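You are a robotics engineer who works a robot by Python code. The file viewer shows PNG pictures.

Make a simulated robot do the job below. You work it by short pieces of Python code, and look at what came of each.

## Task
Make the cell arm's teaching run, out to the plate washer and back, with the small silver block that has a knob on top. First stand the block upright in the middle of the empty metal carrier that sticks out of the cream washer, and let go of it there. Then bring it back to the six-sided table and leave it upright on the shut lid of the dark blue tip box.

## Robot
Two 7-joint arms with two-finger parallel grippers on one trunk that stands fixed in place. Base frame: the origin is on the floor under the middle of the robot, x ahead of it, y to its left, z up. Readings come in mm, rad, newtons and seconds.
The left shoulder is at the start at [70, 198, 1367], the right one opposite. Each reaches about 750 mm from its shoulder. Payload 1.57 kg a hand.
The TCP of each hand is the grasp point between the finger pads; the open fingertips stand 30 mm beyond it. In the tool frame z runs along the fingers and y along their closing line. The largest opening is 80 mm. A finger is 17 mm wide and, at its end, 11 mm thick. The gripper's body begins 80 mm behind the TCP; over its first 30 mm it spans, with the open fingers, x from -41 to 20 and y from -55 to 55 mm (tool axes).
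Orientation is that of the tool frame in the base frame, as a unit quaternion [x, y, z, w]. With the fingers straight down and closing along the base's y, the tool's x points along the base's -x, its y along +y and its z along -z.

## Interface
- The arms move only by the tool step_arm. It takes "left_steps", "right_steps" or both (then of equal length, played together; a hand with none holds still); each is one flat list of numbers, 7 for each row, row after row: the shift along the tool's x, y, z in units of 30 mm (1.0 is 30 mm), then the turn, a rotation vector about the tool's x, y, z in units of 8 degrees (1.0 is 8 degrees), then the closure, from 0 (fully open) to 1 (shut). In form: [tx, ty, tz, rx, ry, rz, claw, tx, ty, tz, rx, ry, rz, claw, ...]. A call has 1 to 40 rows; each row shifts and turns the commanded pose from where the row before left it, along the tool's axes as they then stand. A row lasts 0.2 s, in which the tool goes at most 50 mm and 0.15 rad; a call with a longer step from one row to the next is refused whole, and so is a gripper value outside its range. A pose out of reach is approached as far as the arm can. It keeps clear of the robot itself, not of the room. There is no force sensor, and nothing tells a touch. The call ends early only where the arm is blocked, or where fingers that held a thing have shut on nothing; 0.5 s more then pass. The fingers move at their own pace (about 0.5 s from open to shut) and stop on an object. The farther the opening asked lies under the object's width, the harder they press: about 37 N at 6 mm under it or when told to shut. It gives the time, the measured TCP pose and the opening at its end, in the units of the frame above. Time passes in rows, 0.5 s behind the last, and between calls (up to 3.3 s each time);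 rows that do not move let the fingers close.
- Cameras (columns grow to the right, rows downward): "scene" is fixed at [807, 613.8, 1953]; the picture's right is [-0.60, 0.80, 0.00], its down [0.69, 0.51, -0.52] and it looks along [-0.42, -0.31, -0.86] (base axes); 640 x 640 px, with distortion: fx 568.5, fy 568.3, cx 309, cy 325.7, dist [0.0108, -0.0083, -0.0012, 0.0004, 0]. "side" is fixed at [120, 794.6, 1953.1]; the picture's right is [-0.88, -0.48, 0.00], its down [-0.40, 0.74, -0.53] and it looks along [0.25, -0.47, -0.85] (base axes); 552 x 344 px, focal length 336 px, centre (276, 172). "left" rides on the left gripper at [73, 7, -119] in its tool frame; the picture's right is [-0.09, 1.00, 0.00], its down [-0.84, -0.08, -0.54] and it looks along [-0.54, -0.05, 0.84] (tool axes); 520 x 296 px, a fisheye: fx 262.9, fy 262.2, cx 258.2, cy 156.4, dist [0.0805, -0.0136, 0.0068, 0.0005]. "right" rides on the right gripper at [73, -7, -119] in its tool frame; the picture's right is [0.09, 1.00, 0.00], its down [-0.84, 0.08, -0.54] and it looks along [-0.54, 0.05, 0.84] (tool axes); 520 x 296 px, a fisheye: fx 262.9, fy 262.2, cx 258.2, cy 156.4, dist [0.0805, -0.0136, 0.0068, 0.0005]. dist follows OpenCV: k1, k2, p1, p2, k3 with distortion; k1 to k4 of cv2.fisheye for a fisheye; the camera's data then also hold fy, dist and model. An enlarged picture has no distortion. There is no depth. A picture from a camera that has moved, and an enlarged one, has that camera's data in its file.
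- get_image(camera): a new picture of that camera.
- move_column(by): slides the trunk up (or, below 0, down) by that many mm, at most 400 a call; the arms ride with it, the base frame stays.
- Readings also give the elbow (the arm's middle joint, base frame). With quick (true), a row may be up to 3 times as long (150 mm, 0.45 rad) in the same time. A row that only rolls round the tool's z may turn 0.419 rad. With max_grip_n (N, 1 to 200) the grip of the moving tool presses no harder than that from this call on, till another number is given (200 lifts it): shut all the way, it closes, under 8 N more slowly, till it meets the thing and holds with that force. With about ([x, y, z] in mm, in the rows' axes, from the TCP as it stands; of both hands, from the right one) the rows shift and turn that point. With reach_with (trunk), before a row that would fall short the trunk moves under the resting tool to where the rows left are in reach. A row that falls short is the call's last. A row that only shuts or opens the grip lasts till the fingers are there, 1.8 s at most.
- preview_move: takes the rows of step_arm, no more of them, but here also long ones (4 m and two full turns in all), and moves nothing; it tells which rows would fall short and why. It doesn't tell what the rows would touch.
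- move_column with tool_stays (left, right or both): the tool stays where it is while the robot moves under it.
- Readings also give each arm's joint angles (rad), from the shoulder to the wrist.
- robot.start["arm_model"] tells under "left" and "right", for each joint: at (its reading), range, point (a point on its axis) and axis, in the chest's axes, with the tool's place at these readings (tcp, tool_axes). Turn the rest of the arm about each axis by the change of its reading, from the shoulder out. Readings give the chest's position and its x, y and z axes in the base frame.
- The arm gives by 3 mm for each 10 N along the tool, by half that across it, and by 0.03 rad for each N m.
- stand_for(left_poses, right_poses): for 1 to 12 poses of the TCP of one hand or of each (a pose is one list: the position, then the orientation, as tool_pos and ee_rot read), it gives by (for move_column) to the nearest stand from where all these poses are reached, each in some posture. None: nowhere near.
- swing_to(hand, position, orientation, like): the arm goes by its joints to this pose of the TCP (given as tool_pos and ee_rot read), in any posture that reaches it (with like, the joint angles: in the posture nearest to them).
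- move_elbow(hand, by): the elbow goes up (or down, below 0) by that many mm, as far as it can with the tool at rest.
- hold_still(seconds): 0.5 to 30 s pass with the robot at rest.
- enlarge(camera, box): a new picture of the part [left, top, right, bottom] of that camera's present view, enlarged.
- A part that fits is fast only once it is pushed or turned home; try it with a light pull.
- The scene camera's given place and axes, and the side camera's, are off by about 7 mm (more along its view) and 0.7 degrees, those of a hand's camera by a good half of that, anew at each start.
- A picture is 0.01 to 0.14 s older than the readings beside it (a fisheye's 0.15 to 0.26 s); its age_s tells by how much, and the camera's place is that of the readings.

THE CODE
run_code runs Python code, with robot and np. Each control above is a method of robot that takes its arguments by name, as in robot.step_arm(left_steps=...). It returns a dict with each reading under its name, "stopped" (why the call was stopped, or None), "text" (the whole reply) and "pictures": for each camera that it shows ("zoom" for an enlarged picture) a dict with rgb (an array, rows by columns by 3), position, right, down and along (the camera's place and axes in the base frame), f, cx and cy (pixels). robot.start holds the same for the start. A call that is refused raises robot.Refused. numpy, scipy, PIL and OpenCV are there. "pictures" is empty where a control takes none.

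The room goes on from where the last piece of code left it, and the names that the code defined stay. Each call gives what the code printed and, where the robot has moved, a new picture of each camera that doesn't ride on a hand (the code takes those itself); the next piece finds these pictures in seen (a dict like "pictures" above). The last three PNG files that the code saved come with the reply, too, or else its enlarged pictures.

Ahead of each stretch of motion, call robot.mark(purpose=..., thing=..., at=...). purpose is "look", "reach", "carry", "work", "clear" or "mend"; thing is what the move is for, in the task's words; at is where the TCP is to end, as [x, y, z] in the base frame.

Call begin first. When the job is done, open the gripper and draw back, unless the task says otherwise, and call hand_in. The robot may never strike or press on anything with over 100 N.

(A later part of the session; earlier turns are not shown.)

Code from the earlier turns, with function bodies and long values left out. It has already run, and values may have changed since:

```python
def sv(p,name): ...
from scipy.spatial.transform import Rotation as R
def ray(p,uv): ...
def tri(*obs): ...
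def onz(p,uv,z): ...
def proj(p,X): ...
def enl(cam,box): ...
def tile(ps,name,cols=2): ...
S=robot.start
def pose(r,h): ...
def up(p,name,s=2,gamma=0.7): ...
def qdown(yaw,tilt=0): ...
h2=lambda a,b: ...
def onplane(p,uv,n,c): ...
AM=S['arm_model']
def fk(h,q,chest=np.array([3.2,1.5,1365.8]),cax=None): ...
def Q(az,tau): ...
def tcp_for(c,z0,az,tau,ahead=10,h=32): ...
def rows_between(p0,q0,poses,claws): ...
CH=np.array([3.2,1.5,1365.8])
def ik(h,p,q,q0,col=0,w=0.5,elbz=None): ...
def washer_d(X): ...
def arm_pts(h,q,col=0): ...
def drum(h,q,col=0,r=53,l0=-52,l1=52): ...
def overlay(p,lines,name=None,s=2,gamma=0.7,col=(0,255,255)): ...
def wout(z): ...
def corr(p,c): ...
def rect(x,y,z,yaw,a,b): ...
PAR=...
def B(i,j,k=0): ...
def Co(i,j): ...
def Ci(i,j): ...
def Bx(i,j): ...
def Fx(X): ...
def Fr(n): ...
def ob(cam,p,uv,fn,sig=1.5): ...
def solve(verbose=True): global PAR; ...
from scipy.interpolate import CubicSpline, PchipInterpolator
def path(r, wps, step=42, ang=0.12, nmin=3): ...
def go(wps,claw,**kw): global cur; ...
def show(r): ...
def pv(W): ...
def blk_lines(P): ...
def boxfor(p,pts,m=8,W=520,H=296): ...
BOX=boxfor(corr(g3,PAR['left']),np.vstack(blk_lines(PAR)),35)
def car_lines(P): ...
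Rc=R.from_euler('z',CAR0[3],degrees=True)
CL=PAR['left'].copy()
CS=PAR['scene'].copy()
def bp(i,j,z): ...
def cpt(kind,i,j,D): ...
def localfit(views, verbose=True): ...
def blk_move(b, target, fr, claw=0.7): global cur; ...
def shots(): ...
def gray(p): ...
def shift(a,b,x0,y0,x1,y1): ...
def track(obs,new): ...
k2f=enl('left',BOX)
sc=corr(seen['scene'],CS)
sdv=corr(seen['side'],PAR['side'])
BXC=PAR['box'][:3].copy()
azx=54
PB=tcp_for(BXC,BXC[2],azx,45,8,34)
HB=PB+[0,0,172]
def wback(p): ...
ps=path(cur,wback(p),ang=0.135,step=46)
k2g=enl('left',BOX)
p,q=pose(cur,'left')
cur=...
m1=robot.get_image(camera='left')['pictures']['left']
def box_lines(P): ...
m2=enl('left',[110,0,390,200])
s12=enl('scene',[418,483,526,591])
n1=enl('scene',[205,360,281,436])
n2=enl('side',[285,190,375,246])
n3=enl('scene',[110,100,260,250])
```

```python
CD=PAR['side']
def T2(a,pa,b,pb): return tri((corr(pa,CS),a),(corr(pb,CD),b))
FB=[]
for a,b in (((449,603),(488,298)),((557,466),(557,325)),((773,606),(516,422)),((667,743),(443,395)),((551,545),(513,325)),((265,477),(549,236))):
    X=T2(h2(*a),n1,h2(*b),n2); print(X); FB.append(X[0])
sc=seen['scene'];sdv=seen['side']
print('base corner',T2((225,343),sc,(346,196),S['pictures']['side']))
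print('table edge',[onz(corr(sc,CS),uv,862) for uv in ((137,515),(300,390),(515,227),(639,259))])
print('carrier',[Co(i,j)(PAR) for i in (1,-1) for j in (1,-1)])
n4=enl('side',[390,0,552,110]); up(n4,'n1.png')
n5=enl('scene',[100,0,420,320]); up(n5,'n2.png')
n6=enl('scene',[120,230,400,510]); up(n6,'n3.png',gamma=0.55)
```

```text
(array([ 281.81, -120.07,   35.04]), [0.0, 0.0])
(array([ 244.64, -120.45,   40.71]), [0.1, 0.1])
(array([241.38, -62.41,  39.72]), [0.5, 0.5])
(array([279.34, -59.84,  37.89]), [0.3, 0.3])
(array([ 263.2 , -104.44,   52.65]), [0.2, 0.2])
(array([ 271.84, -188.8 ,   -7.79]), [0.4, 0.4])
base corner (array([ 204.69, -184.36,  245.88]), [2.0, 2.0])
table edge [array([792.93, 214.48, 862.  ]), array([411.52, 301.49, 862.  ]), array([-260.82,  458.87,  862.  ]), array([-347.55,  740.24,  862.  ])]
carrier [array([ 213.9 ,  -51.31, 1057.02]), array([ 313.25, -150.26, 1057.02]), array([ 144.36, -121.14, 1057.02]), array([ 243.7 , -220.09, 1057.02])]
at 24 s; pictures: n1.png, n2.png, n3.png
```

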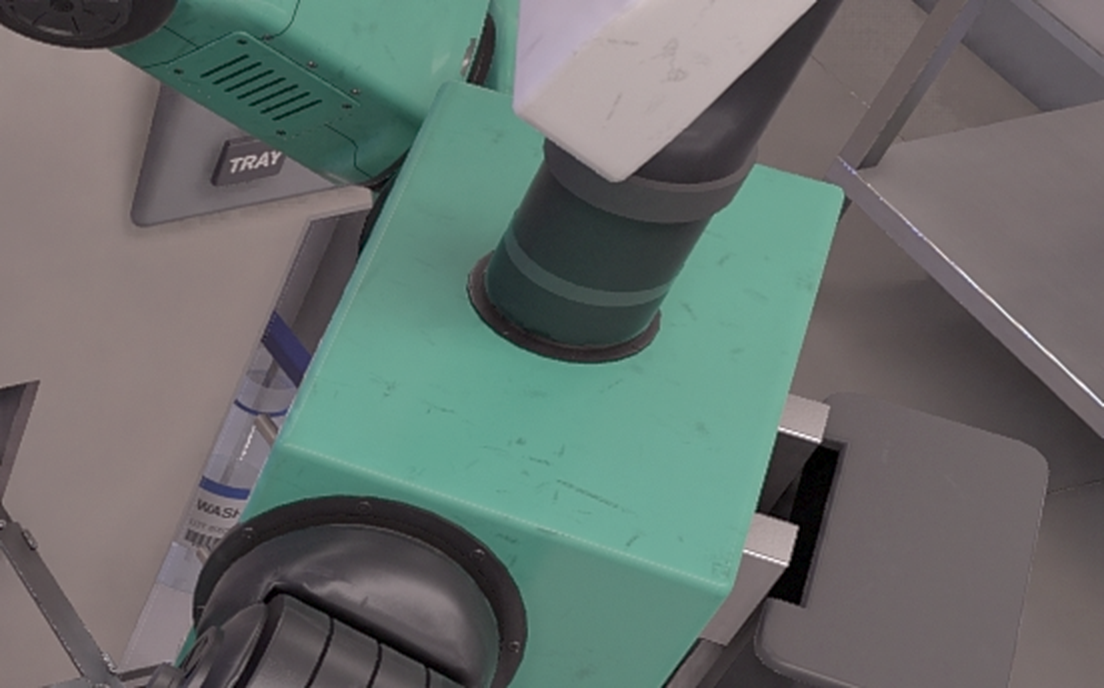

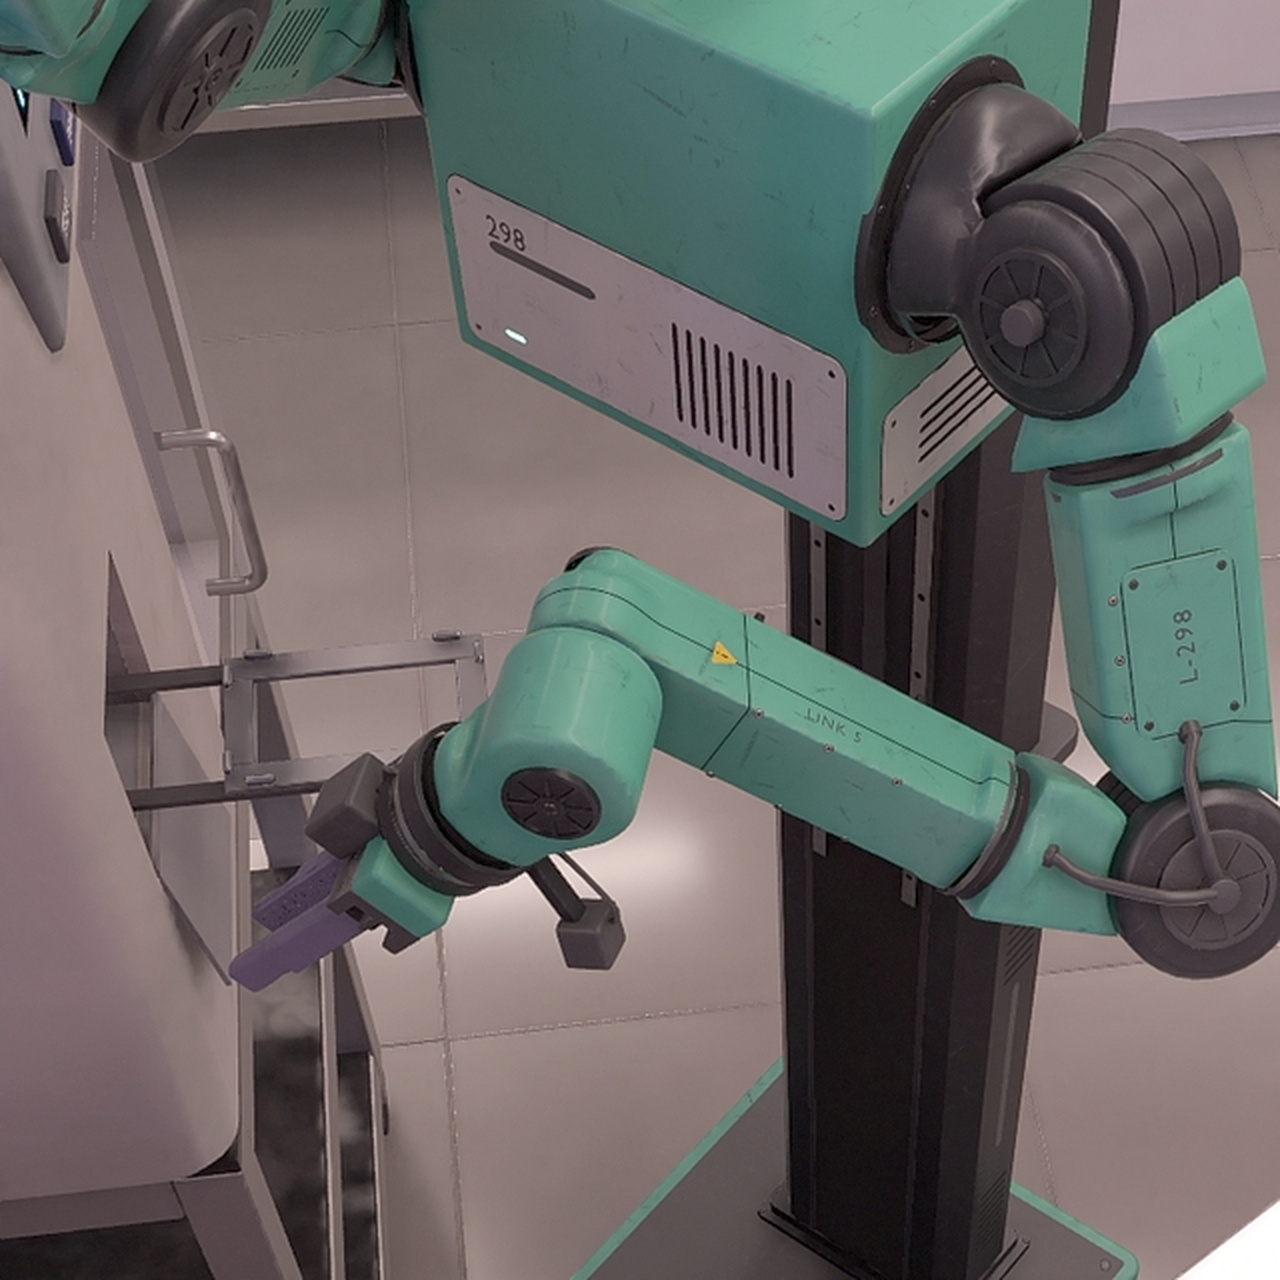

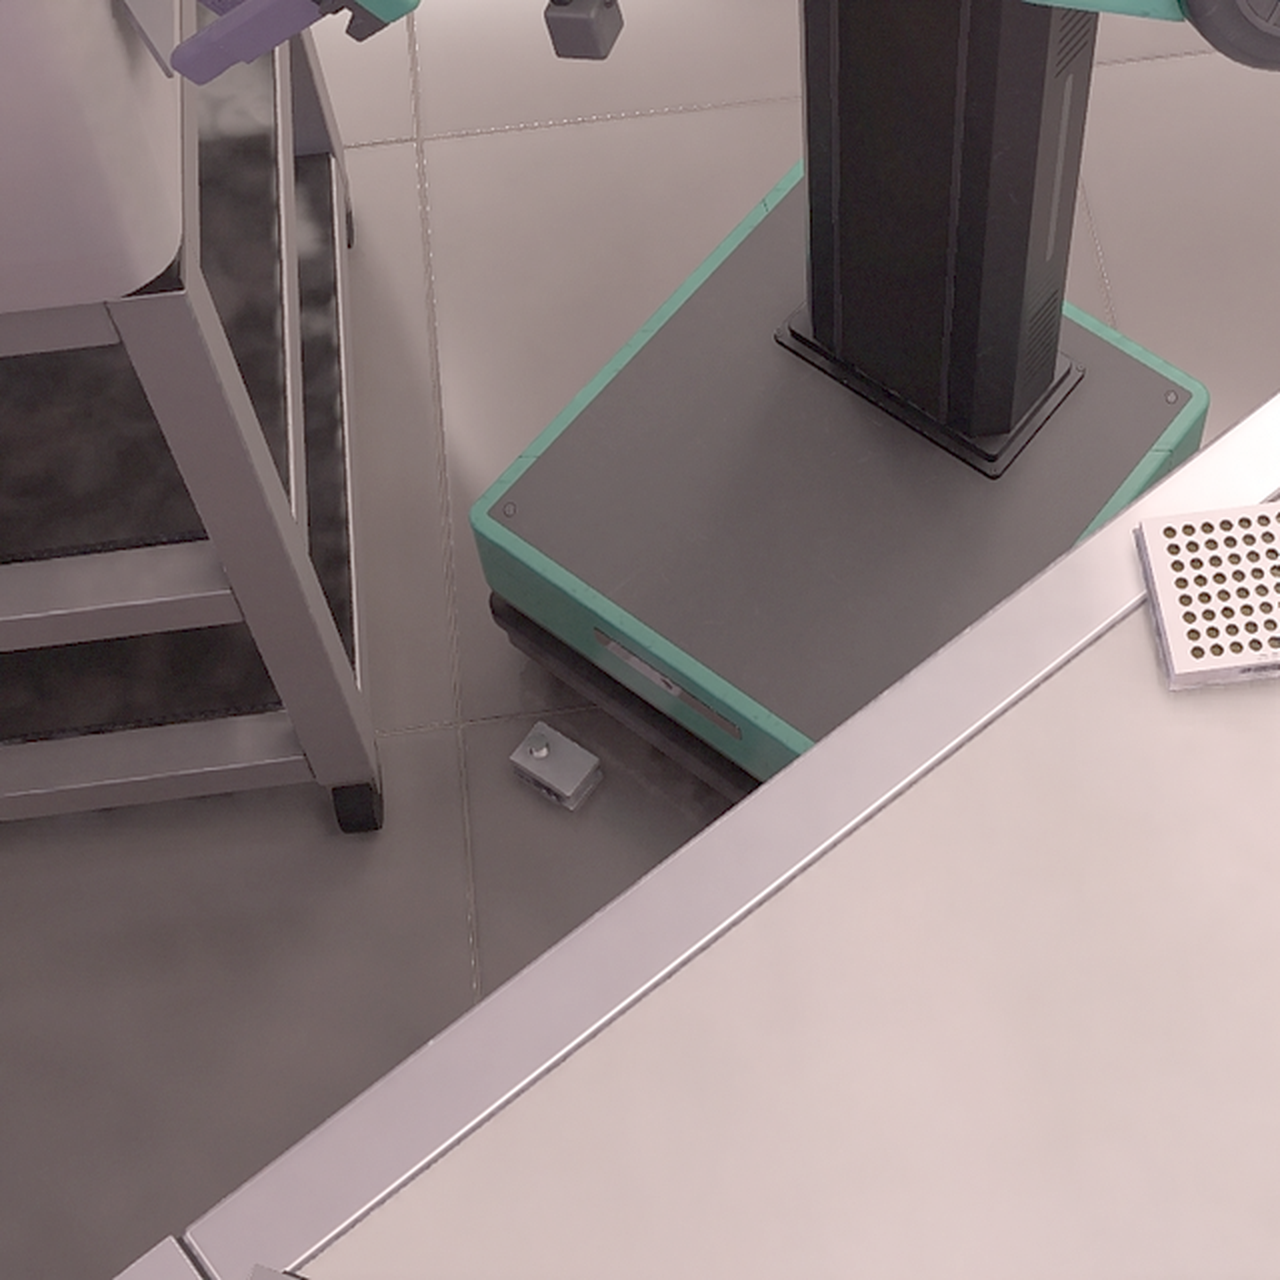

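```python
print('chest top FL',T2(h2(872,108),n5,h2(282,447),n4))
X=T2(h2(872,108),n5,h2(282,447),n4)[0]
print('top FR',onz(corr(n4,CD),h2(443,80),X[2]),'BL',onz(corr(n4,CD),h2(728,588),X[2]),'BR',onz(corr(n4,CD),h2(845,188),X[2]))
for x in (120,125,130,135,140): print(x,onplane(corr(n5,CS),h2(863,548),[1,0,0],x),onplane(corr(n5,CS),h2(463,340),[1,0,0],x))
for y in (-185,):
    print([onplane(corr(n6,CS),h2(*uv),[0,1,0],y) for uv in ((472,512),(487,585),(490,605),(510,642))])
FBC=np.mean(FB[:4],0); FBC[2]=0
az_f=np.degrees(np.arctan2(*((FB[0]+FB[1]-FB[2]-FB[3])[[1,0]]))); print(FBC,az_f)
for daz in (0,-10,-20,-90):
  for tau in (0,20,35,45):
    az=az_f+daz; p=tcp_for(FBC,0,az,tau,7*tau/45,35); q=Q(az,tau)
    print(daz,tau,robot.stand_for(left_poses=[[*map(float,p),*map(float,q.as_quat())]])['text'])
```

```text
chest top FL (array([ 123.12,  123.26, 1434.99]), [1.5, 1.5])
top FR [ 126.74 -121.92 1434.99] BL [ -29.66  121.17 1434.99] BR [ -30.19 -126.7  1434.99]
120 [ 120.    119.83 1224.01] [ 120.   -125.71 1225.27]
125 [ 125.    123.44 1229.28] [ 125.   -120.3  1230.53]
130 [ 130.    127.04 1234.55] [ 130.   -114.89 1235.79]
135 [ 135.    130.65 1239.82] [ 135.   -109.48 1241.05]
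140 [ 140.    134.25 1245.1 ] [ 140.   -104.07 1246.32]
[array([ 210.69, -185.  ,  263.34]), array([ 213.86, -185.  ,  152.69]), array([ 215.81, -185.  ,  122.08]), array([ 205.62, -185.  ,   41.17])]
[261.79 -90.69   0.  ] -87.22705595550975
0 0 by: None
0 20 by: None
0 35 by: None
0 45 by: None
-10 0 by: None
-10 20 by: None
-10 35 by: -800.0
-10 45 by: None
-20 0 by: None
-20 20 by: None
-20 35 by: -800.0
-20 45 by: -800.0
-90 0 by: None
-90 20 by: -800.0
-90 35 by: None
-90 45 by: None
at 24 s; pictures: scene, side
```

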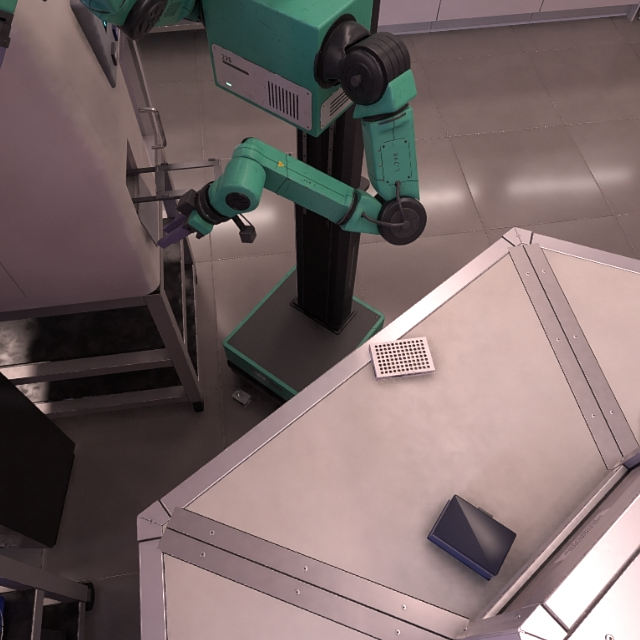

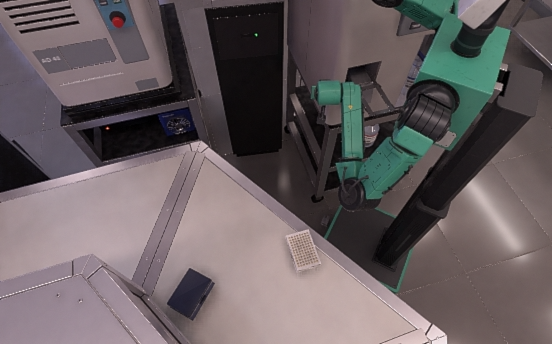

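```python
Cc=np.array([230,-134,1055.]); V=Rc.apply([1,0,0]); U=Rc.apply([0,1,0])
print('stand corner U,V',(PAR['sc']-Cc)@U,(PAR['sc']-Cc)@V)
def car_d(X):
    X=np.atleast_2d(X); a=np.stack([np.abs((X-Cc)@V)-52,(X-Cc)@U-71],1); return np.linalg.norm(np.maximum(a,0),axis=1)+np.minimum(a.max(1),0)
def tab_d(X):
    X=np.atleast_2d(X); return (301.5-0.231*(X[:,0]-411.5)-X[:,1])/1.026
qR1=np.array(cur['right_joint angles'])
for cand in ([2.88,0.05,-0.2,0.9,0.25,-1.0,0.47],[2.88,0.1,-0.2,0.7,0.25,-0.6,0.47],[2.88,0.05,0.,1.1,0.25,-1.5,0.47]):
    ap=arm_pts('right',cand); dr=np.vstack(drum('right',cand,r=46,l0=-44,l1=50))
    T=np.array([fk('right',qR1+(np.array(cand)-qR1)*s)[0] for s in np.linspace(0,1,20)]); d=(T[-1]-T[0])/np.linalg.norm(T[-1]-T[0])
    print(cand,{k:(round(washer_d(v).min()),round(car_d(v).min())) for k,v in ap.items()},'drum',round(washer_d(dr).min()),round(car_d(dr).min()),ap['elbow'],ap['wrist'],T[-1],'bulge',np.linalg.norm(np.cross(T-T[0],d),axis=1).max())
    print('  path',[round(min(washer_d(v).min() for v in arm_pts('right',qR1+(np.array(cand)-qR1)*s).values())) for s in np.linspace(0,1,9)])
print('handle',[onplane(corr(n3,CS),h2(*uv),U,Cc@U-122) for uv in ((357,403),(258,90))])
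Hh=onplane(corr(n3,CS),h2(357,403),U,Cc@U-122); Ho=onplane(corr(n3,CS),h2(485,380),V,Hh@V); print((Ho-Cc)@U,(Ho-Cc)@V,Ho)
print('shelf',[onz(corr(n4,CD),h2(838,160),z) for z in (100,400,800)])
for col in (-780,-820,-860):
    az=az_f-11; tau=40
    x,e=ik('left',tcp_for(FBC,0,az,tau,6,35),Q(az,tau),[0.5,0.1,-1.0,1.0,0.6,-0.5,-0.4],col)
    P=fk('left',x,CH+[0,0,col])[2]; print(col,x,round(e,2),P[3],P[5],arm_pts('left',x,col)['fore'][-1])
for daz,tau in ((-8,40),(-11,40),(-14,40),(-11,43),(-14,43)):
    az=az_f+daz; p=tcp_for(FBC,0,az,tau,6,35); q=Q(az,tau)
    print(daz,tau,robot.stand_for(left_poses=[[*map(float,p),*map(float,q.as_quat())]])['text'])
```

```text
stand corner U,V -126.74561860259014 79.80033129421935
[2.88, 0.05, -0.2, 0.9, 0.25, -1.0, 0.47] {'upper': (165, 85), 'elbow': (165, 85), 'fore': (95, 40), 'wrist': (248, 210), 'hand': (208, 118), 'cam': (207, 98)} drum 99 23 [[ 108.05 -205.69 1614.47]] [[ -35.31 -231.52 1869.4 ]] [  43.11 -202.48 2062.04] bulge 150.28594417932447
  path [88, 82, 79, 76, 73, 64, 82, 88, 95]
[2.88, 0.1, -0.2, 0.7, 0.25, -0.6, 0.47] {'upper': (156, 94), 'elbow': (156, 94), 'fore': (101, 55), 'wrist': (187, 193), 'hand': (167, 153), 'cam': (154, 98)} drum 91 32 [[ 107.88 -218.16 1613.84]] [[  16.15 -266.95 1888.45]] [  53.33 -254.3  2094.75] bulge 168.25949043372998
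  path [88, 83, 81, 72, 52, 33, 48, 94, 101]
[2.88, 0.05, 0.0, 1.1, 0.25, -1.5, 0.47] {'upper': (161, 89), 'elbow': (161, 89), 'fore': (95, 21), 'wrist': (247, 269), 'hand': (180, 129), 'cam': (212, 147)} drum 94 26 [[ 107.44 -211.2  1614.35]] [[ -77.3  -275.12 1833.42]] [  48.02 -232.77 1996.52] bulge 134.15610481552585
  path [88, 82, 77, 74, 64, 51, 79, 86, 95]
handle [array([  83.32, -454.15,  869.06]), array([  90.25, -447.18,  995.06])]
-80.79014637245949 -330.3405950445107 [  54.12 -425.06  873.33]
shelf [array([ -406.13, -2548.38,   100.  ]), array([ -320.46, -2008.1 ,   400.  ]), array([ -206.24, -1287.72,   800.  ])]
-780 [ 0.21  0.33 -1.27  1.45  0.89 -0.68 -0.91] 0.0 [129.82 252.63 348.17] [281.96  48.88 195.84] [242.11  19.5  224.96]
-820 [ 0.19  0.4  -1.23  1.65  0.81 -0.78 -0.79] 0.0 [123.78 270.83 311.62] [281.96  48.88 195.84] [237.68  23.5  222.19]
-860 [ 0.23  0.48 -1.26  1.83  0.77 -0.85 -0.66] 0.0 [130.81 289.09 279.87] [281.96  48.88 195.84] [233.27  28.55 218.54]
-8 40 by: None
-11 40 by: -800.0
-14 40 by: -800.0
-11 43 by: None
-14 43 by: None
at 24 s; pictures: scene, side
```

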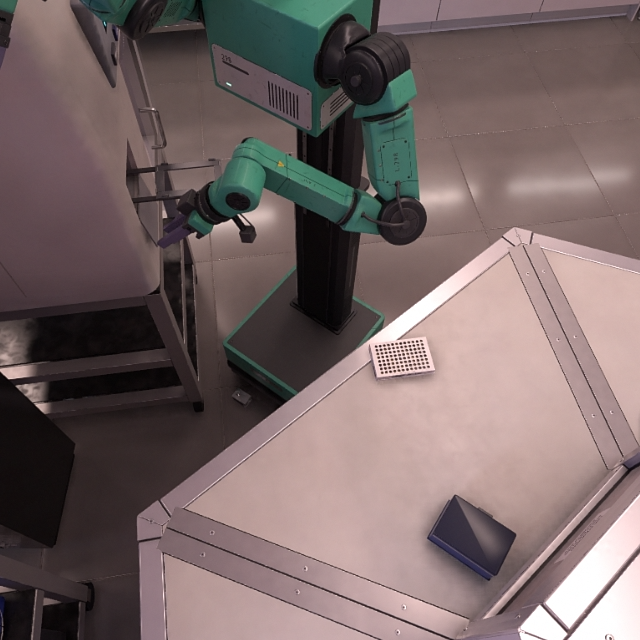

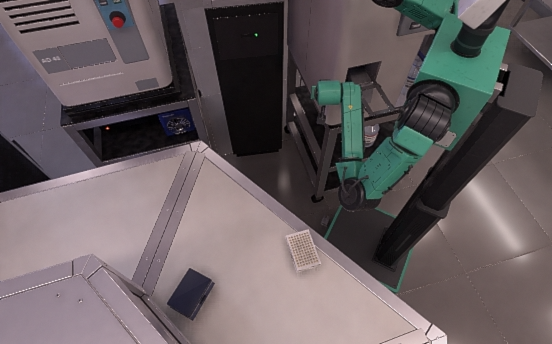

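```python
def arm_pts(h,q,col=0):
    t,M,P,A=fk(h,q,CH+[0,0,col])
    fe=P[4]+A[4]*(A[4]@(P[5]-P[4]))
    return dict(upper=np.linspace(P[1],P[3],8),elbow=P[3][None],fore=np.linspace(P[4],fe,8),wrist=P[5][None],hand=np.linspace(P[5],t+30*M[:,2],6),cam=(t+M@[85,0,-119])[None])
res=[]
for q2 in (0.03,0.08,0.13):
  for q3 in (-0.46,-0.7,-0.9):
    for q4 in (0.65,0.9):
      for q5 in (0.25,0.6):
        for q6 in (-0.5,-0.9):
            c=np.array([2.9,q2,q3,q4,q5,q6,0.47]); ap=arm_pts('right',c); dr=np.vstack(drum('right',c,r=46,l0=-44,l1=50))
            Qs=[qR1+(c-qR1)*s for s in np.linspace(0,1,14)]
            T=np.array([fk('right',x)[0] for x in Qs]); d=(T[-1]-T[0])/np.linalg.norm(T[-1]-T[0])
            res.append((round(min(min(washer_d(v).min() for v in arm_pts('right',x).values()) for x in Qs)),round(car_d(dr).min()),round(min(car_d(v).min() for v in ap.values())),round(np.linalg.norm(np.cross(T-T[0],d),axis=1).max()),c,ap['wrist'][0],T[-1]))
res.sort(key=lambda r:-min(r[0]-58,r[1],r[2]-55))
for r_ in res[:10]: print(r_)
```

```text
(95, 40, 96, 191, array([ 2.9 ,  0.13, -0.46,  0.9 ,  0.6 , -0.5 ,  0.47]), array([ -22.49, -208.22, 1880.25]), array([ -33.11, -140.22, 2078.65]))
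(95, 31, 87, 199, array([ 2.9 ,  0.08, -0.46,  0.9 ,  0.25, -0.5 ,  0.47]), array([ -39.39, -185.59, 1869.43]), array([ -54.78, -141.59, 2074.2 ]))
(106, 31, 87, 189, array([ 2.9 ,  0.08, -0.46,  0.9 ,  0.6 , -0.5 ,  0.47]), array([ -22.52, -184.36, 1880.13]), array([ -34.01, -106.95, 2075.01]))
(93, 42, 79, 188, array([ 2.9 ,  0.13, -0.7 ,  0.9 ,  0.25, -0.5 ,  0.47]), array([ -19.9 , -156.79, 1871.7 ]), array([ -18.9 , -109.22, 2076.25]))
(108, 22, 78, 197, array([ 2.9 ,  0.03, -0.46,  0.9 ,  0.25, -0.5 ,  0.47]), array([ -39.69, -162.49, 1868.24]), array([ -55.65, -108.79, 2070.63]))
(94, 22, 77, 156, array([ 2.9 ,  0.03, -0.46,  0.9 ,  0.25, -0.9 ,  0.47]), array([ -39.69, -162.49, 1868.24]), array([  24.66, -130.85, 2065.62]))
(108, 22, 78, 187, array([ 2.9 ,  0.03, -0.46,  0.9 ,  0.6 , -0.5 ,  0.47]), array([ -22.83, -160.54, 1878.86]), array([ -35.31,  -73.91, 2069.75]))
(106, 31, 75, 187, array([ 2.9 ,  0.08, -0.7 ,  0.9 ,  0.25, -0.5 ,  0.47]), array([ -20.54, -133.38, 1869.1 ]), array([ -20.17,  -75.93, 2071.09]))
(108, 31, 75, 175, array([ 2.9 ,  0.08, -0.7 ,  0.9 ,  0.6 , -0.5 ,  0.47]), array([  -3.57, -135.5 , 1879.5 ]), array([   8.01,  -47.02, 2069.6 ]))
(108, 22, 71, 146, array([ 2.9 ,  0.03, -0.46,  0.9 ,  0.6 , -0.9 ,  0.47]), array([ -22.83, -160.54, 1878.86]), array([  47.21,  -75.09, 2057.44]))
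at 24 s; pictures: none, as the robot has not moved
```

```python
def base_d(X):
    X=np.atleast_2d(X); a=np.stack([X[:,0]-213,np.abs(X[:,1])-188,X[:,2]-263],1); return np.linalg.norm(np.maximum(a,0),axis=1)+np.minimum(a.max(1),0)
azg=az_f-12; taug=40
GF=tcp_for(FBC,0,azg,taug,6,35); PF=tcp_for(FBC,0,azg,taug,60,105)+[22,0,0]
for col in (-760,-800):
  for nm,tp in (('grasp',GF),('pre',PF)):
    x=[0.2,0.35,-1.25,1.5,0.85,-0.7,-0.85]
    for dz in (-240,-210,-180,-150,-120):
        x,e=ik('left',tp,Q(azg,taug),x,col,w=0.05,elbz=1366+col+dz)
        ap=arm_pts('left',x,col); dr=np.vstack(drum('left',x,col,r=46,l0=-50,l1=44))
        print(col,nm,x,round(e,1),ap['elbow'][0],'base',{k:round(base_d(v).min()) for k,v in ap.items()},'table',round(tab_d(dr).min()))
```

```text
-760 grasp [ 0.22  0.27 -1.26  1.32  0.96 -0.66 -1.03] 0.0 [132.55 238.22 366.01] base {'upper': 115, 'elbow': 115, 'fore': 3, 'wrist': 71, 'hand': 47, 'cam': 72} table 60
-760 grasp [ 0.57  0.32 -1.81  1.34  1.11 -0.35 -0.69] 0.0 [197.58 250.11 395.99] base {'upper': 147, 'elbow': 147, 'fore': 16, 'wrist': 71, 'hand': 47, 'cam': 72} table 51
-760 grasp [ 0.81  0.22 -2.28  1.28  0.69 -0.02  0.07] 0.1 [237.26 233.1  421.96] base {'upper': 167, 'elbow': 167, 'fore': 15, 'wrist': 71, 'hand': 47, 'cam': 73} table 45
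-760 grasp [ 0.82  0.22 -2.28  1.28  0.71 -0.01  0.06] 0.5 [238.12 232.55 422.64] base {'upper': 168, 'elbow': 168, 'fore': 16, 'wrist': 72, 'hand': 47, 'cam': 73} table 45
-760 grasp [ 0.82  0.22 -2.29  1.28  0.73 -0.01  0.05] 1.0 [239.   231.97 423.34] base {'upper': 168, 'elbow': 168, 'fore': 16, 'wrist': 73, 'hand': 47, 'cam': 73} table 45
-760 pre [ 0.02  0.37 -0.84  1.7   0.88 -1.04 -1.11] 0.0 [ 92.08 269.37 366.07] base {'upper': 131, 'elbow': 131, 'fore': 50, 'wrist': 102, 'hand': 77, 'cam': 103} table 35
-760 pre [ 0.32  0.57 -1.27  1.72  1.04 -0.77 -0.89] 0.0 [149.22 310.86 395.99] base {'upper': 181, 'elbow': 181, 'fore': 61, 'wrist': 102, 'hand': 77, 'cam': 103} table -13
-760 pre [ 0.61  0.62 -1.63  1.73  1.13 -0.55 -0.73] 0.0 [194.63 321.15 426.  ] base {'upper': 210, 'elbow': 210, 'fore': 62, 'wrist': 102, 'hand': 77, 'cam': 103} table -23
-760 pre [ 0.88  0.59 -1.98  1.73  1.15 -0.34 -0.54] 0.0 [233.83 315.21 455.98] base {'upper': 232, 'elbow': 232, 'fore': 55, 'wrist': 102, 'hand': 77, 'cam': 103} table -25
-760 pre [ 1.11  0.47 -2.36  1.68  0.75 -0.05  0.05] 0.0 [268.6  294.05 485.96] base {'upper': 253, 'elbow': 253, 'fore': 46, 'wrist': 102, 'hand': 77, 'cam': 103} table -22
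-800 grasp [ 0.15  0.33 -1.17  1.55  0.84 -0.79 -0.92] 0.0 [117.27 255.57 326.03] base {'upper': 92, 'elbow': 92, 'fore': -9, 'wrist': 71, 'hand': 47, 'cam': 72} table 45
-800 grasp [ 0.5   0.43 -1.65  1.56  0.93 -0.51 -0.6 ] 0.0 [183.19 276.66 356.  ] base {'upper': 128, 'elbow': 128, 'fore': 6, 'wrist': 71, 'hand': 47, 'cam': 72} table 24
-800 grasp [ 0.78  0.39 -2.04  1.55  0.84 -0.27 -0.23] 0.0 [230.09 269.09 386.  ] base {'upper': 148, 'elbow': 148, 'fore': 15, 'wrist': 71, 'hand': 47, 'cam': 72} table 17
-800 grasp [ 0.92  0.3  -2.32  1.42  0.21 -0.02  0.59] 0.2 [253.2  253.46 403.41] base {'upper': 160, 'elbow': 160, 'fore': 28, 'wrist': 72, 'hand': 47, 'cam': 73} table 21
-800 grasp [ 0.93  0.3  -2.32  1.42  0.21 -0.02  0.59] 0.6 [253.83 253.1  404.  ] base {'upper': 161, 'elbow': 161, 'fore': 29, 'wrist': 72, 'hand': 47, 'cam': 73} table 21
-800 pre [-0.04  0.38 -0.77  1.86  0.83 -1.17 -1.04] 0.0 [ 80.14 271.88 326.01] base {'upper': 105, 'elbow': 105, 'fore': 35, 'wrist': 102, 'hand': 77, 'cam': 103} table 36
-800 pre [ 0.25  0.61 -1.14  1.88  0.98 -0.9  -0.83] 0.0 [134.91 319.65 355.97] base {'upper': 161, 'elbow': 161, 'fore': 46, 'wrist': 102, 'hand': 77, 'cam': 103} table -21
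-800 pre [ 0.53  0.69 -1.47  1.89  1.05 -0.7  -0.68] 0.0 [177.87 336.1  385.99] base {'upper': 193, 'elbow': 193, 'fore': 57, 'wrist': 102, 'hand': 77, 'cam': 103} table -39
-800 pre [ 0.8   0.7  -1.79  1.89  1.08 -0.52 -0.53] 0.0 [215.13 337.74 415.99] base {'upper': 214, 'elbow': 214, 'fore': 54, 'wrist': 102, 'hand': 77, 'cam': 103} table -38
-800 pre [ 1.04  0.64 -2.09  1.89  1.03 -0.33 -0.33] 0.0 [248.16 328.12 445.93] base {'upper': 233, 'elbow': 233, 'fore': 49, 'wrist': 102, 'hand': 77, 'cam': 103} table -44
at 24 s; pictures: none, as the robot has not moved
```

```python
rng=np.random.default_rng(0); rgL=np.array(AM['left']['range'])
def clear(x,col):
    ap=arm_pts('left',x,col); dr=np.vstack(drum('left',x,col,r=46,l0=-50,l1=44))
    t,M,P,A=fk('left',x,CH+[0,0,col]); body=np.linspace(P[5],t-80*M[:,2],4)
    cb=min(base_d(ap['fore']).min()-35,base_d(body).min()-45,base_d(ap['cam']).min()-28,base_d(dr).min(),base_d(ap['upper']).min()-45)
    cw=min(washer_d(ap['fore']).min()-35,washer_d(body).min()-52,washer_d(ap['cam']).min()-28)
    return round(cb),round(cw),round(tab_d(dr).min()),round(ap['cam'][0,2]-28),round(min((x-rgL[:,0]).min(),(rgL[:,1]-x).min()),2)
azB=az_f-90
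import time; t0=time.time()
for tau in (20,30,35,40):
  for flip in (0,1):
    for col in (-780,-840,-900):
        q=Q(azB,tau)*R.from_euler('z',180*flip,degrees=True); tp=tcp_for(FBC,0,azB,tau,6,34)
        out=[]
        for k in range(7):
            x0=np.array([rng.uniform(0.5,1.6),rng.uniform(-.3,.3),rng.uniform(-2.3,-0.3),1.0,rng.uniform(-2.5,2.5),rng.uniform(-1.8,1.8),rng.uniform(-2.5,2.5)])
            x,e=ik('left',tp,q,x0,col,w=0.1)
            if e<0.5: out.append((clear(x,col),x))
        out.sort(key=lambda o:-min(*o[0][:3],o[0][4]*300))
        if out: print(tau,flip,col,len(out),*out[0],'|',*(out[1] if len(out)>1 else ()))
print(time.time()-t0)
```

```text
20 0 -780 6 (37, 44, 156, 89, np.float64(0.21)) [ 0.81 -0.19 -1.96  0.94  1.4  -1.08 -1.85] | (37, 44, 171, 89, np.float64(0.15)) [ 0.64 -0.26 -1.36  0.41 -2.11  1.19  0.75]
20 0 -840 7 (37, 44, 134, 89, np.float64(0.2)) [ 1.25 -0.2  -2.27  1.33  1.81 -0.88 -1.66] | (37, 44, 132, 89, np.float64(0.33)) [ 0.88 -0.07 -1.75  0.86 -1.73  1.22  1.03]
20 0 -900 5 (37, 44, 107, 89, np.float64(0.31)) [ 1.31 -0.09 -2.2   1.14 -1.17  1.03  1.14] | (37, 44, 101, 89, np.float64(0.39)) [ 1.12 -0.01 -1.91  1.12 -1.5   1.21  1.18]
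20 1 -780 7 (-12, 44, 175, 147, np.float64(0.1)) [ 0.82 -0.3  -2.17  0.39 -1.26  1.03 -2.38] | (-12, 44, 188, 147, np.float64(0.13)) [ 0.73 -0.27 -1.75  0.38 -1.71  1.11 -2.38]
20 1 -840 6 (-12, 44, 121, 147, np.float64(0.28)) [ 1.15 -0.13 -2.15  1.33  1.64 -0.99  1.51] | (-12, 44, 132, 147, np.float64(0.22)) [ 1.14 -0.18 -2.3   0.88 -1.12  0.97 -2.15]
20 1 -900 6 (-12, 44, 93, 147, np.float64(0.48)) [ 0.87  0.08 -1.65  1.57  1.22 -1.45  1.56] | (-12, 44, 91, 147, np.float64(0.47)) [ 1.    0.07 -1.78  1.57  1.35 -1.34  1.6 ]
30 0 -840 6 (50, 38, 156, 67, np.float64(0.21)) [ 0.89 -0.19 -1.87  0.56 -1.4   1.28  0.79] | (48, 38, 159, 67, np.float64(0.22)) [ 0.82 -0.18 -1.66  0.56 -1.63  1.34  0.79]
30 0 -900 5 (19, 38, 105, 67, np.float64(0.42)) [ 0.88  0.02 -1.6   1.38  1.42 -1.48 -1.73] | (5, 38, 104, 67, np.float64(0.42)) [ 0.81  0.02 -1.52  1.38  1.33 -1.55 -1.75]
30 1 -840 7 (13, 38, 155, 152, np.float64(0.23)) [ 0.79 -0.17 -1.57  0.56 -1.73  1.37 -2.35] | (13, 38, 141, 152, np.float64(0.3)) [ 0.81 -0.1  -1.67  1.08  1.4  -1.37  1.24]
30 1 -900 5 (13, 38, 113, 152, np.float64(0.32)) [ 1.13 -0.08 -2.02  0.93 -1.2   1.25 -2.18] | (13, 38, 105, 152, np.float64(0.37)) [ 1.16 -0.03 -1.92  1.38  1.76 -1.23  1.4 ]
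35 0 -840 6 (49, 36, 162, 55, np.float64(0.22)) [ 0.84 -0.18 -1.7   0.89  1.55 -1.39 -2.02] | (44, 36, 160, 55, np.float64(0.22)) [ 0.81 -0.18 -1.65  0.89  1.5  -1.41 -2.02]
35 0 -900 6 (33, 39, 130, 55, np.float64(0.31)) [ 0.99 -0.09 -1.79  0.78 -1.38  1.42  0.89] | (28, 39, 133, 55, np.float64(0.32)) [ 0.94 -0.08 -1.67  0.78 -1.5   1.46  0.9 ]
35 1 -840 6 (25, 39, 190, 152, np.float64(0.1)) [ 0.82 -0.3  -1.75  0.3  -1.45  1.39 -2.51] | (25, 36, 160, 152, np.float64(0.21)) [ 0.89 -0.2  -1.8   0.89  1.66 -1.34  1.12]
35 1 -900 6 (25, 39, 133, 152, np.float64(0.32)) [ 0.94 -0.08 -1.69  0.78 -1.48  1.46 -2.25] | (25, 39, 132, 152, np.float64(0.32)) [ 0.93 -0.08 -1.66  0.78 -1.51  1.47 -2.24]
40 0 -840 5 (47, 22, 202, 43, np.float64(0.04)) [ 0.8  -0.36 -1.63  0.54  1.59 -1.47 -2.21] | (46, 22, 201, 43, np.float64(0.04)) [ 0.8  -0.36 -1.61  0.54  1.57 -1.48 -2.21]
40 0 -900 6 (46, 36, 131, 43, np.float64(0.3)) [ 1.05 -0.1  -1.79  1.11  1.84 -1.41 -1.93] | (29, 38, 143, 43, np.float64(0.24)) [ 1.   -0.16 -1.89  0.63 -1.2   1.46  0.78]
40 1 -840 3 (38, 22, 199, 152, np.float64(0.05)) [ 0.78 -0.36 -1.57  0.54  1.52 -1.49  0.93] | (37, 21, 197, 152, np.float64(0.04)) [ 0.74 -0.37 -1.44  0.53  1.37 -1.53  0.92]
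40 1 -900 2 (28, 38, 129, 152, np.float64(0.32)) [ 0.92 -0.08 -1.61  1.13  1.64 -1.52  1.24] | (-36, 34, 141, 152, np.float64(0.2)) [ 0.6  -0.16 -1.16  1.1   1.12 -1.8   1.18]
6.686315536499023
at 24 s; pictures: none, as the robot has not moved
```

```python
tauB=37; COL=-865
GF=tcp_for(FBC,0,azB,tauB,5,33)
xg,e=ik('left',GF,Q(azB,tauB),[0.98,-0.17,-1.85,1.0,1.7,-1.35,-1.98],COL); print('grasp',GF,xg,e,clear(xg,COL))
PF=GF+[35,55,95]; COLP=COL+50
xp,e=ik('left',PF,Q(azB,tauB),xg,COLP); print('travel',PF,xp,e,clear(xp,COLP))
def whous(x,col):
    t,M,P,A=fk('left',x,CH+[0,0,col]); a=A[5]; b=np.cross(a,[0,0,1]); b/=np.linalg.norm(b); c=np.cross(a,b); th=np.linspace(0,2*np.pi,24)[:,None]
    return np.vstack([P[5]+l*a+40*(np.cos(th)*b+np.sin(th)*c) for l in (-48,0,40,85)])
def stand_d(X):
    X=np.atleast_2d(X); a=np.stack([(X-Cc)@U+125,(X-Cc)@V-82],1); return np.linalg.norm(np.maximum(a,0),axis=1)+np.minimum(a.max(1),0)
print('wrist housing to stand',stand_d(whous(xg,COL)).min(),stand_d(whous(xp,COLP)).min())
qL=np.array(cur['left_joint angles'])
def car3(X): return np.hypot(np.maximum(car_d(X),0),np.maximum(np.abs(X[:,2]-1050)-12,0))
def tab3(X): return np.hypot(np.maximum(tab_d(X),0),np.maximum(X[:,2]-880,0))
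for s in np.linspace(0,1,9):
    x=qL+(xp-qL)*s; ap=arm_pts('left',x); A_=np.vstack(list(ap.values()))
    print(round(s,2),fk('left',x)[0],'washer',round(washer_d(A_).min()),'carrier',round(car3(A_).min()),'table',round(tab3(A_).min()))
for col in (-200,-250,-300):
    x,e=ik('left',tcp_for(BXC,BXC[2],54,tauB,8,33),Q(54,tauB),[0.48,0.73,0.35,0.92,0.21,-0.91,0.27],col); print(col,x,e,fk('left',x,CH+[0,0,col])[2][3])
print(robot.stand_for(left_poses=[[*map(float,GF),*map(float,Q(azB,tauB).as_quat())]])['text'])
```

```text
grasp [266.79 -90.45  33.  ] [ 0.95 -0.14 -1.79  1.01  1.73 -1.37 -1.97] 3.7080708908424575e-05 (53, 37, 146, 49, np.float64(0.26))
travel [301.79 -35.45 128.  ] [ 1.1   0.1  -1.76  1.29  1.8  -1.43 -1.95] 0.0004869813990813176 (92, 88, 80, 144, np.float64(0.5))
wrist housing to stand 23.13986233181093 64.11314535098458
0.0 [ 389.95  -11.91 1118.82] washer 145 carrier 145 table 277
0.12 [ 368.02  -49.7  1085.74] washer 106 carrier 94 table 279
0.25 [ 342.02  -78.86 1056.07] washer 86 carrier 52 table 285
0.38 [ 315.86  -96.89 1028.81] washer 88 carrier 38 table 295
0.5 [ 293.62 -102.92 1003.62] washer 104 carrier 32 table 309
0.62 [278.99 -97.58 980.99] washer 119 carrier 46 table 325
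0.75 [274.68 -82.74 962.15] washer 126 carrier 57 table 345
0.88 [282.2  -61.04 948.84] washer 123 carrier 78 table 343
1.0 [301.79 -35.45 943.  ] washer 123 carrier 107 table 333
-200 [ 0.77  0.84  0.16  0.77  0.26 -1.14  0.3 ] 0.0015195476453996875 [ 203.63  386.61 1067.61]
-250 [ 0.84  0.9   0.08  0.83  0.31 -1.26  0.31] 0.0008858945490838856 [ 202.81  395.22 1034.91]
-300 [ 1.05  0.87  0.09  0.77  0.19 -1.35  0.23] 0.0036647459697439926 [ 220.63  391.43 1011.18]
by: None
at 24 s; pictures: scene, side
```

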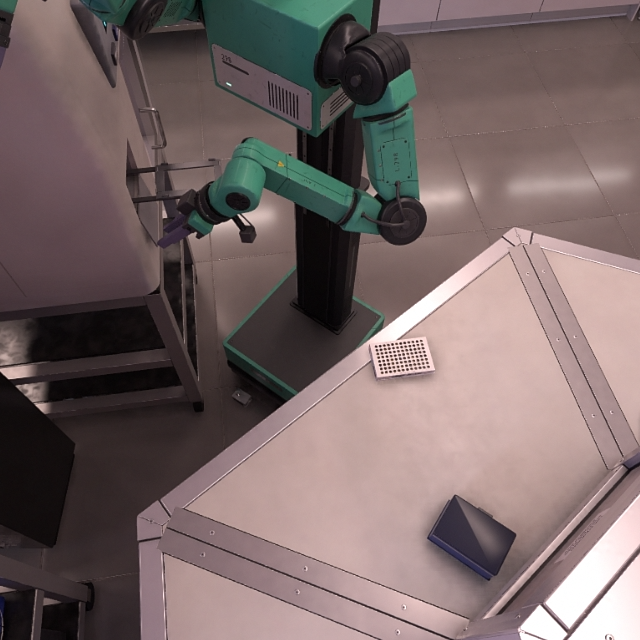

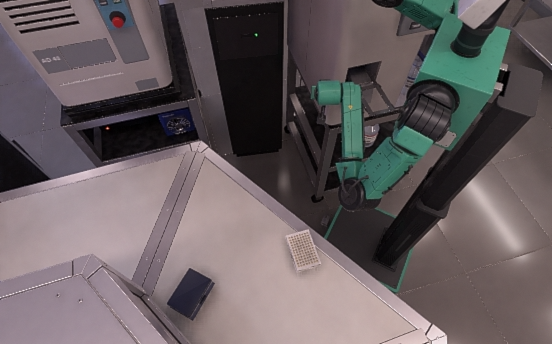

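```python
import inspect
def path(r,wps,step=42,ang=0.12,nmin=3,up_=2.5,dn_=3.5):
    p0,q0=pose(r,'left'); M=q0.as_matrix()
    az0=np.degrees(np.arctan2(-M[0,1],M[1,1])); az0+=360*np.round((wps[0][1]-az0)/360); a=np.radians(az0)
    tau0=np.degrees(np.arctan2(M[0,2]*np.cos(a)+M[1,2]*np.sin(a),-M[2,2]))
    res=(Q(az0,tau0).inv()*q0).as_rotvec()
    K=np.array([[*p0,az0,tau0,*res]]+[[*w[0],w[1],w[2],*(w[3] if len(w)>3 else (0,0,0))] for w in wps])
    cost=lambda D:np.maximum(np.linalg.norm(D[:,:3],axis=1)/step,np.radians(np.linalg.norm(D[:,3:5],axis=1))/ang)
    s=np.r_[0,np.cumsum(cost(np.diff(K,axis=0)))]
    D=PchipInterpolator(s,K)(np.linspace(0,s[-1],600)); c=np.r_[0,np.cumsum(cost(np.diff(D,axis=0)))]
    n=nmin
    while True:
        v=np.minimum(1,np.minimum(np.arange(1,n+1)/up_,np.arange(n,0,-1)/dn_))
        if v.sum()>=c[-1]: break
        n+=1
    cs=np.cumsum(v)/v.sum()*c[-1]
    X=np.stack([np.interp(cs,c,D[:,i]) for i in range(8)],1)
    return [(x[:3],Q(x[3],x[4])*R.from_rotvec(x[5:])) for x in X]
TP=PF-[0,0,COLP]
wps=[(np.array([345,-25,1010.]),-115,41),(TP,azB,tauB)]
ps=path(cur,wps,ang=0.14)
r=robot.preview_move(left_steps=rows_between(*pose(cur,'left'),ps+[(GF-[0,0,COL],Q(azB,tauB))],[0]*(len(ps)+1))); print(len(ps),r['text'])
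if r['text'].startswith('every'):
    robot.mark(purpose='mend',thing='small silver block that fell to the floor',at=[float(x) for x in GF])
    go(wps,0.0,ang=0.14)
    x=np.array(cur['left_joint angles']); print(clear(x,COLP),stand_d(whous(x,COLP)).min(),cur['trunk travel left (down, up)'])
```

```text
17 every row is in reach
17 rows; aim [301.79 -35.45 943.  ]
None 27.9 [303.1 -37.8 943.1] az -177.50 tau 36.83 roll -0.11 w 80.0 [0.742, 0.082, -1.292, 1.295, 1.325, -1.747, -1.941] [244.4, 193.5, 1188.2] [4.6, -0.1, 1367.8] R [277.7, -109.4, 1474.0]
(53, 85, 82, 145, np.float64(0.26)) 61.55348505326023 [-940.0, 0.0]
at 28 s; pictures: scene, side
```

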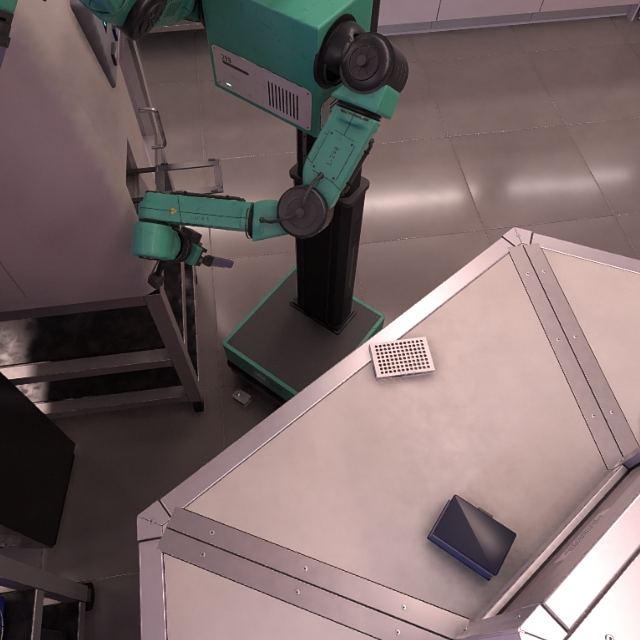

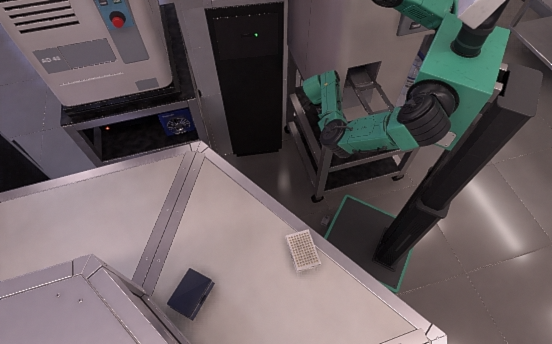

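```python
h1=robot.get_image(camera='left')['pictures']['left']; up(h1,'g1.png')
cur=robot.move_column(by=-130); show(cur)
cR=np.array([2.9,0.11,-0.5,0.9,0.6,-0.62,0.47])
t,M,P,A=fk('right',cR,np.array(cur['chest position']),cur['chest axes'])
robot.mark(purpose='mend',thing='room for the trunk to sink past the carrier to the fallen block',at=[float(x) for x in t])
cur=robot.swing_to(hand='right',position=[float(x) for x in t],orientation=[float(x) for x in R.from_matrix(M).as_quat()],like=[float(x) for x in cR]); print(cur['text'])
def rclear():
    c=cur['right_joint angles']; ap=arm_pts('right',c); dr=np.vstack(drum('right',c,r=46,l0=-44,l1=50))
    print({k:(round(washer_d(v).min()),round(car_d(v).min())) for k,v in ap.items()},'drum',round(car_d(dr).min()))
rclear()
```

```text
None 30.0 [302.6 -36.9 813.8] az -177.25 tau 36.98 roll -0.08 w 80.0 [0.742, 0.084, -1.286, 1.299, 1.325, -1.749, -1.939] [247.1, 192.4, 1060.2] [3.0, -0.3, 1237.4] R [280.3, -106.4, 1343.8]
time: 33.0
left_tool_pos: [301.9, -38.1, 812.3]
left_ee_rot: [0.948, 0.021, -0.317, 0.007]
left_grip_width: 80.0
left_joint angles: [0.744, 0.079, -1.288, 1.285, 1.325, -1.745, -1.948]
left_elbow: [248.6, 191.0, 1057.3]
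right_tool_pos: [-3.0, -118.1, 1948.4]
right_ee_rot: [-0.164, 0.082, 0.22, 0.958]
right_grip_width: 79.9
right_joint angles: [2.913, 0.099, -0.476, 0.883, 0.599, -0.627, 0.445]
right_elbow: [100.8, -209.5, 1485.1]
trunk travel left (down, up): [-810.0, 130.0]
chest position: [1.0, -0.3, 1236.5]
chest axes: [[1.0, 0.0, -0.0013], [0.0, 1.0, 0.0003], [0.0013, -0.0003, 1.0]]
{'upper': (165, 92), 'elbow': (165, 92), 'fore': (196, 100), 'wrist': (268, 182), 'hand': (268, 148), 'cam': (255, 84)} drum 37
at 33 s; pictures: scene, side, g1.png
```

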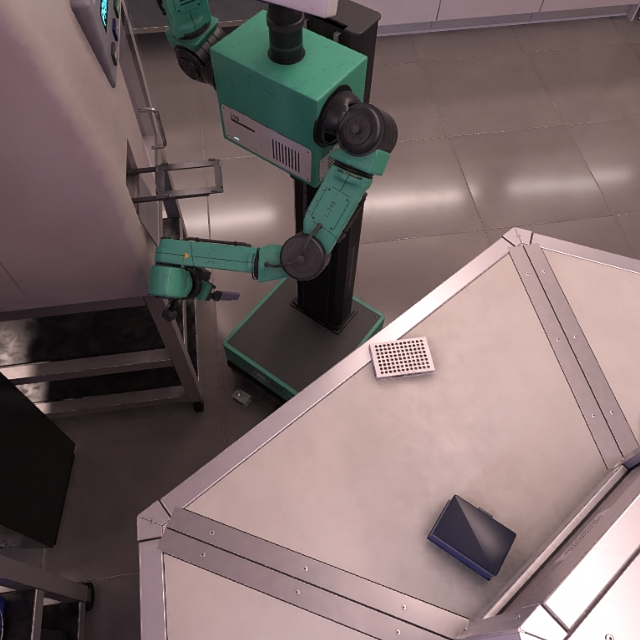

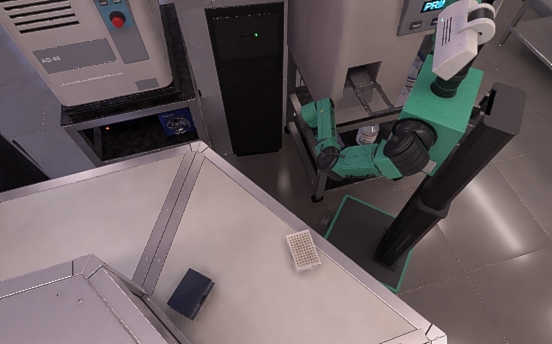

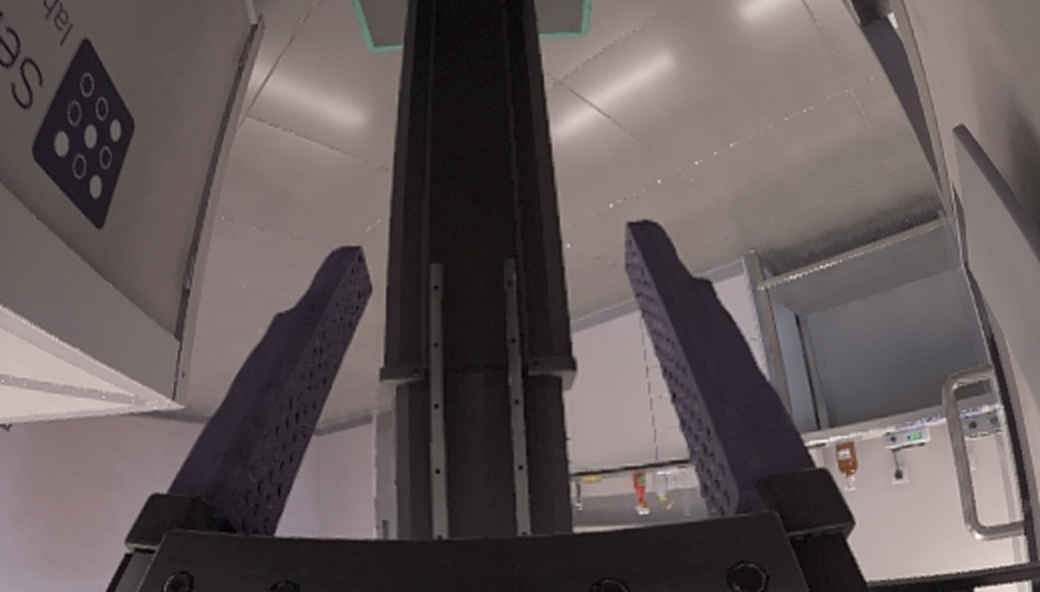

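```python
n7=enl('scene',[150,0,390,240]); n8=enl('side',[390,0,540,94])
def prism(z): return np.array([[*Co(i,j)(PAR)[:2]+[1.5,1.5],z] for i,j in ((1,1),(1,-1),(-1,-1),(-1,1),(1,1))])
overlay(corr(n7,CS),[prism(z) for z in (1057,1100,1237,1305)],'n1.png'); up(n8,'n2.png')
```

```text
at 33 s; pictures: n1.png, n2.png
```

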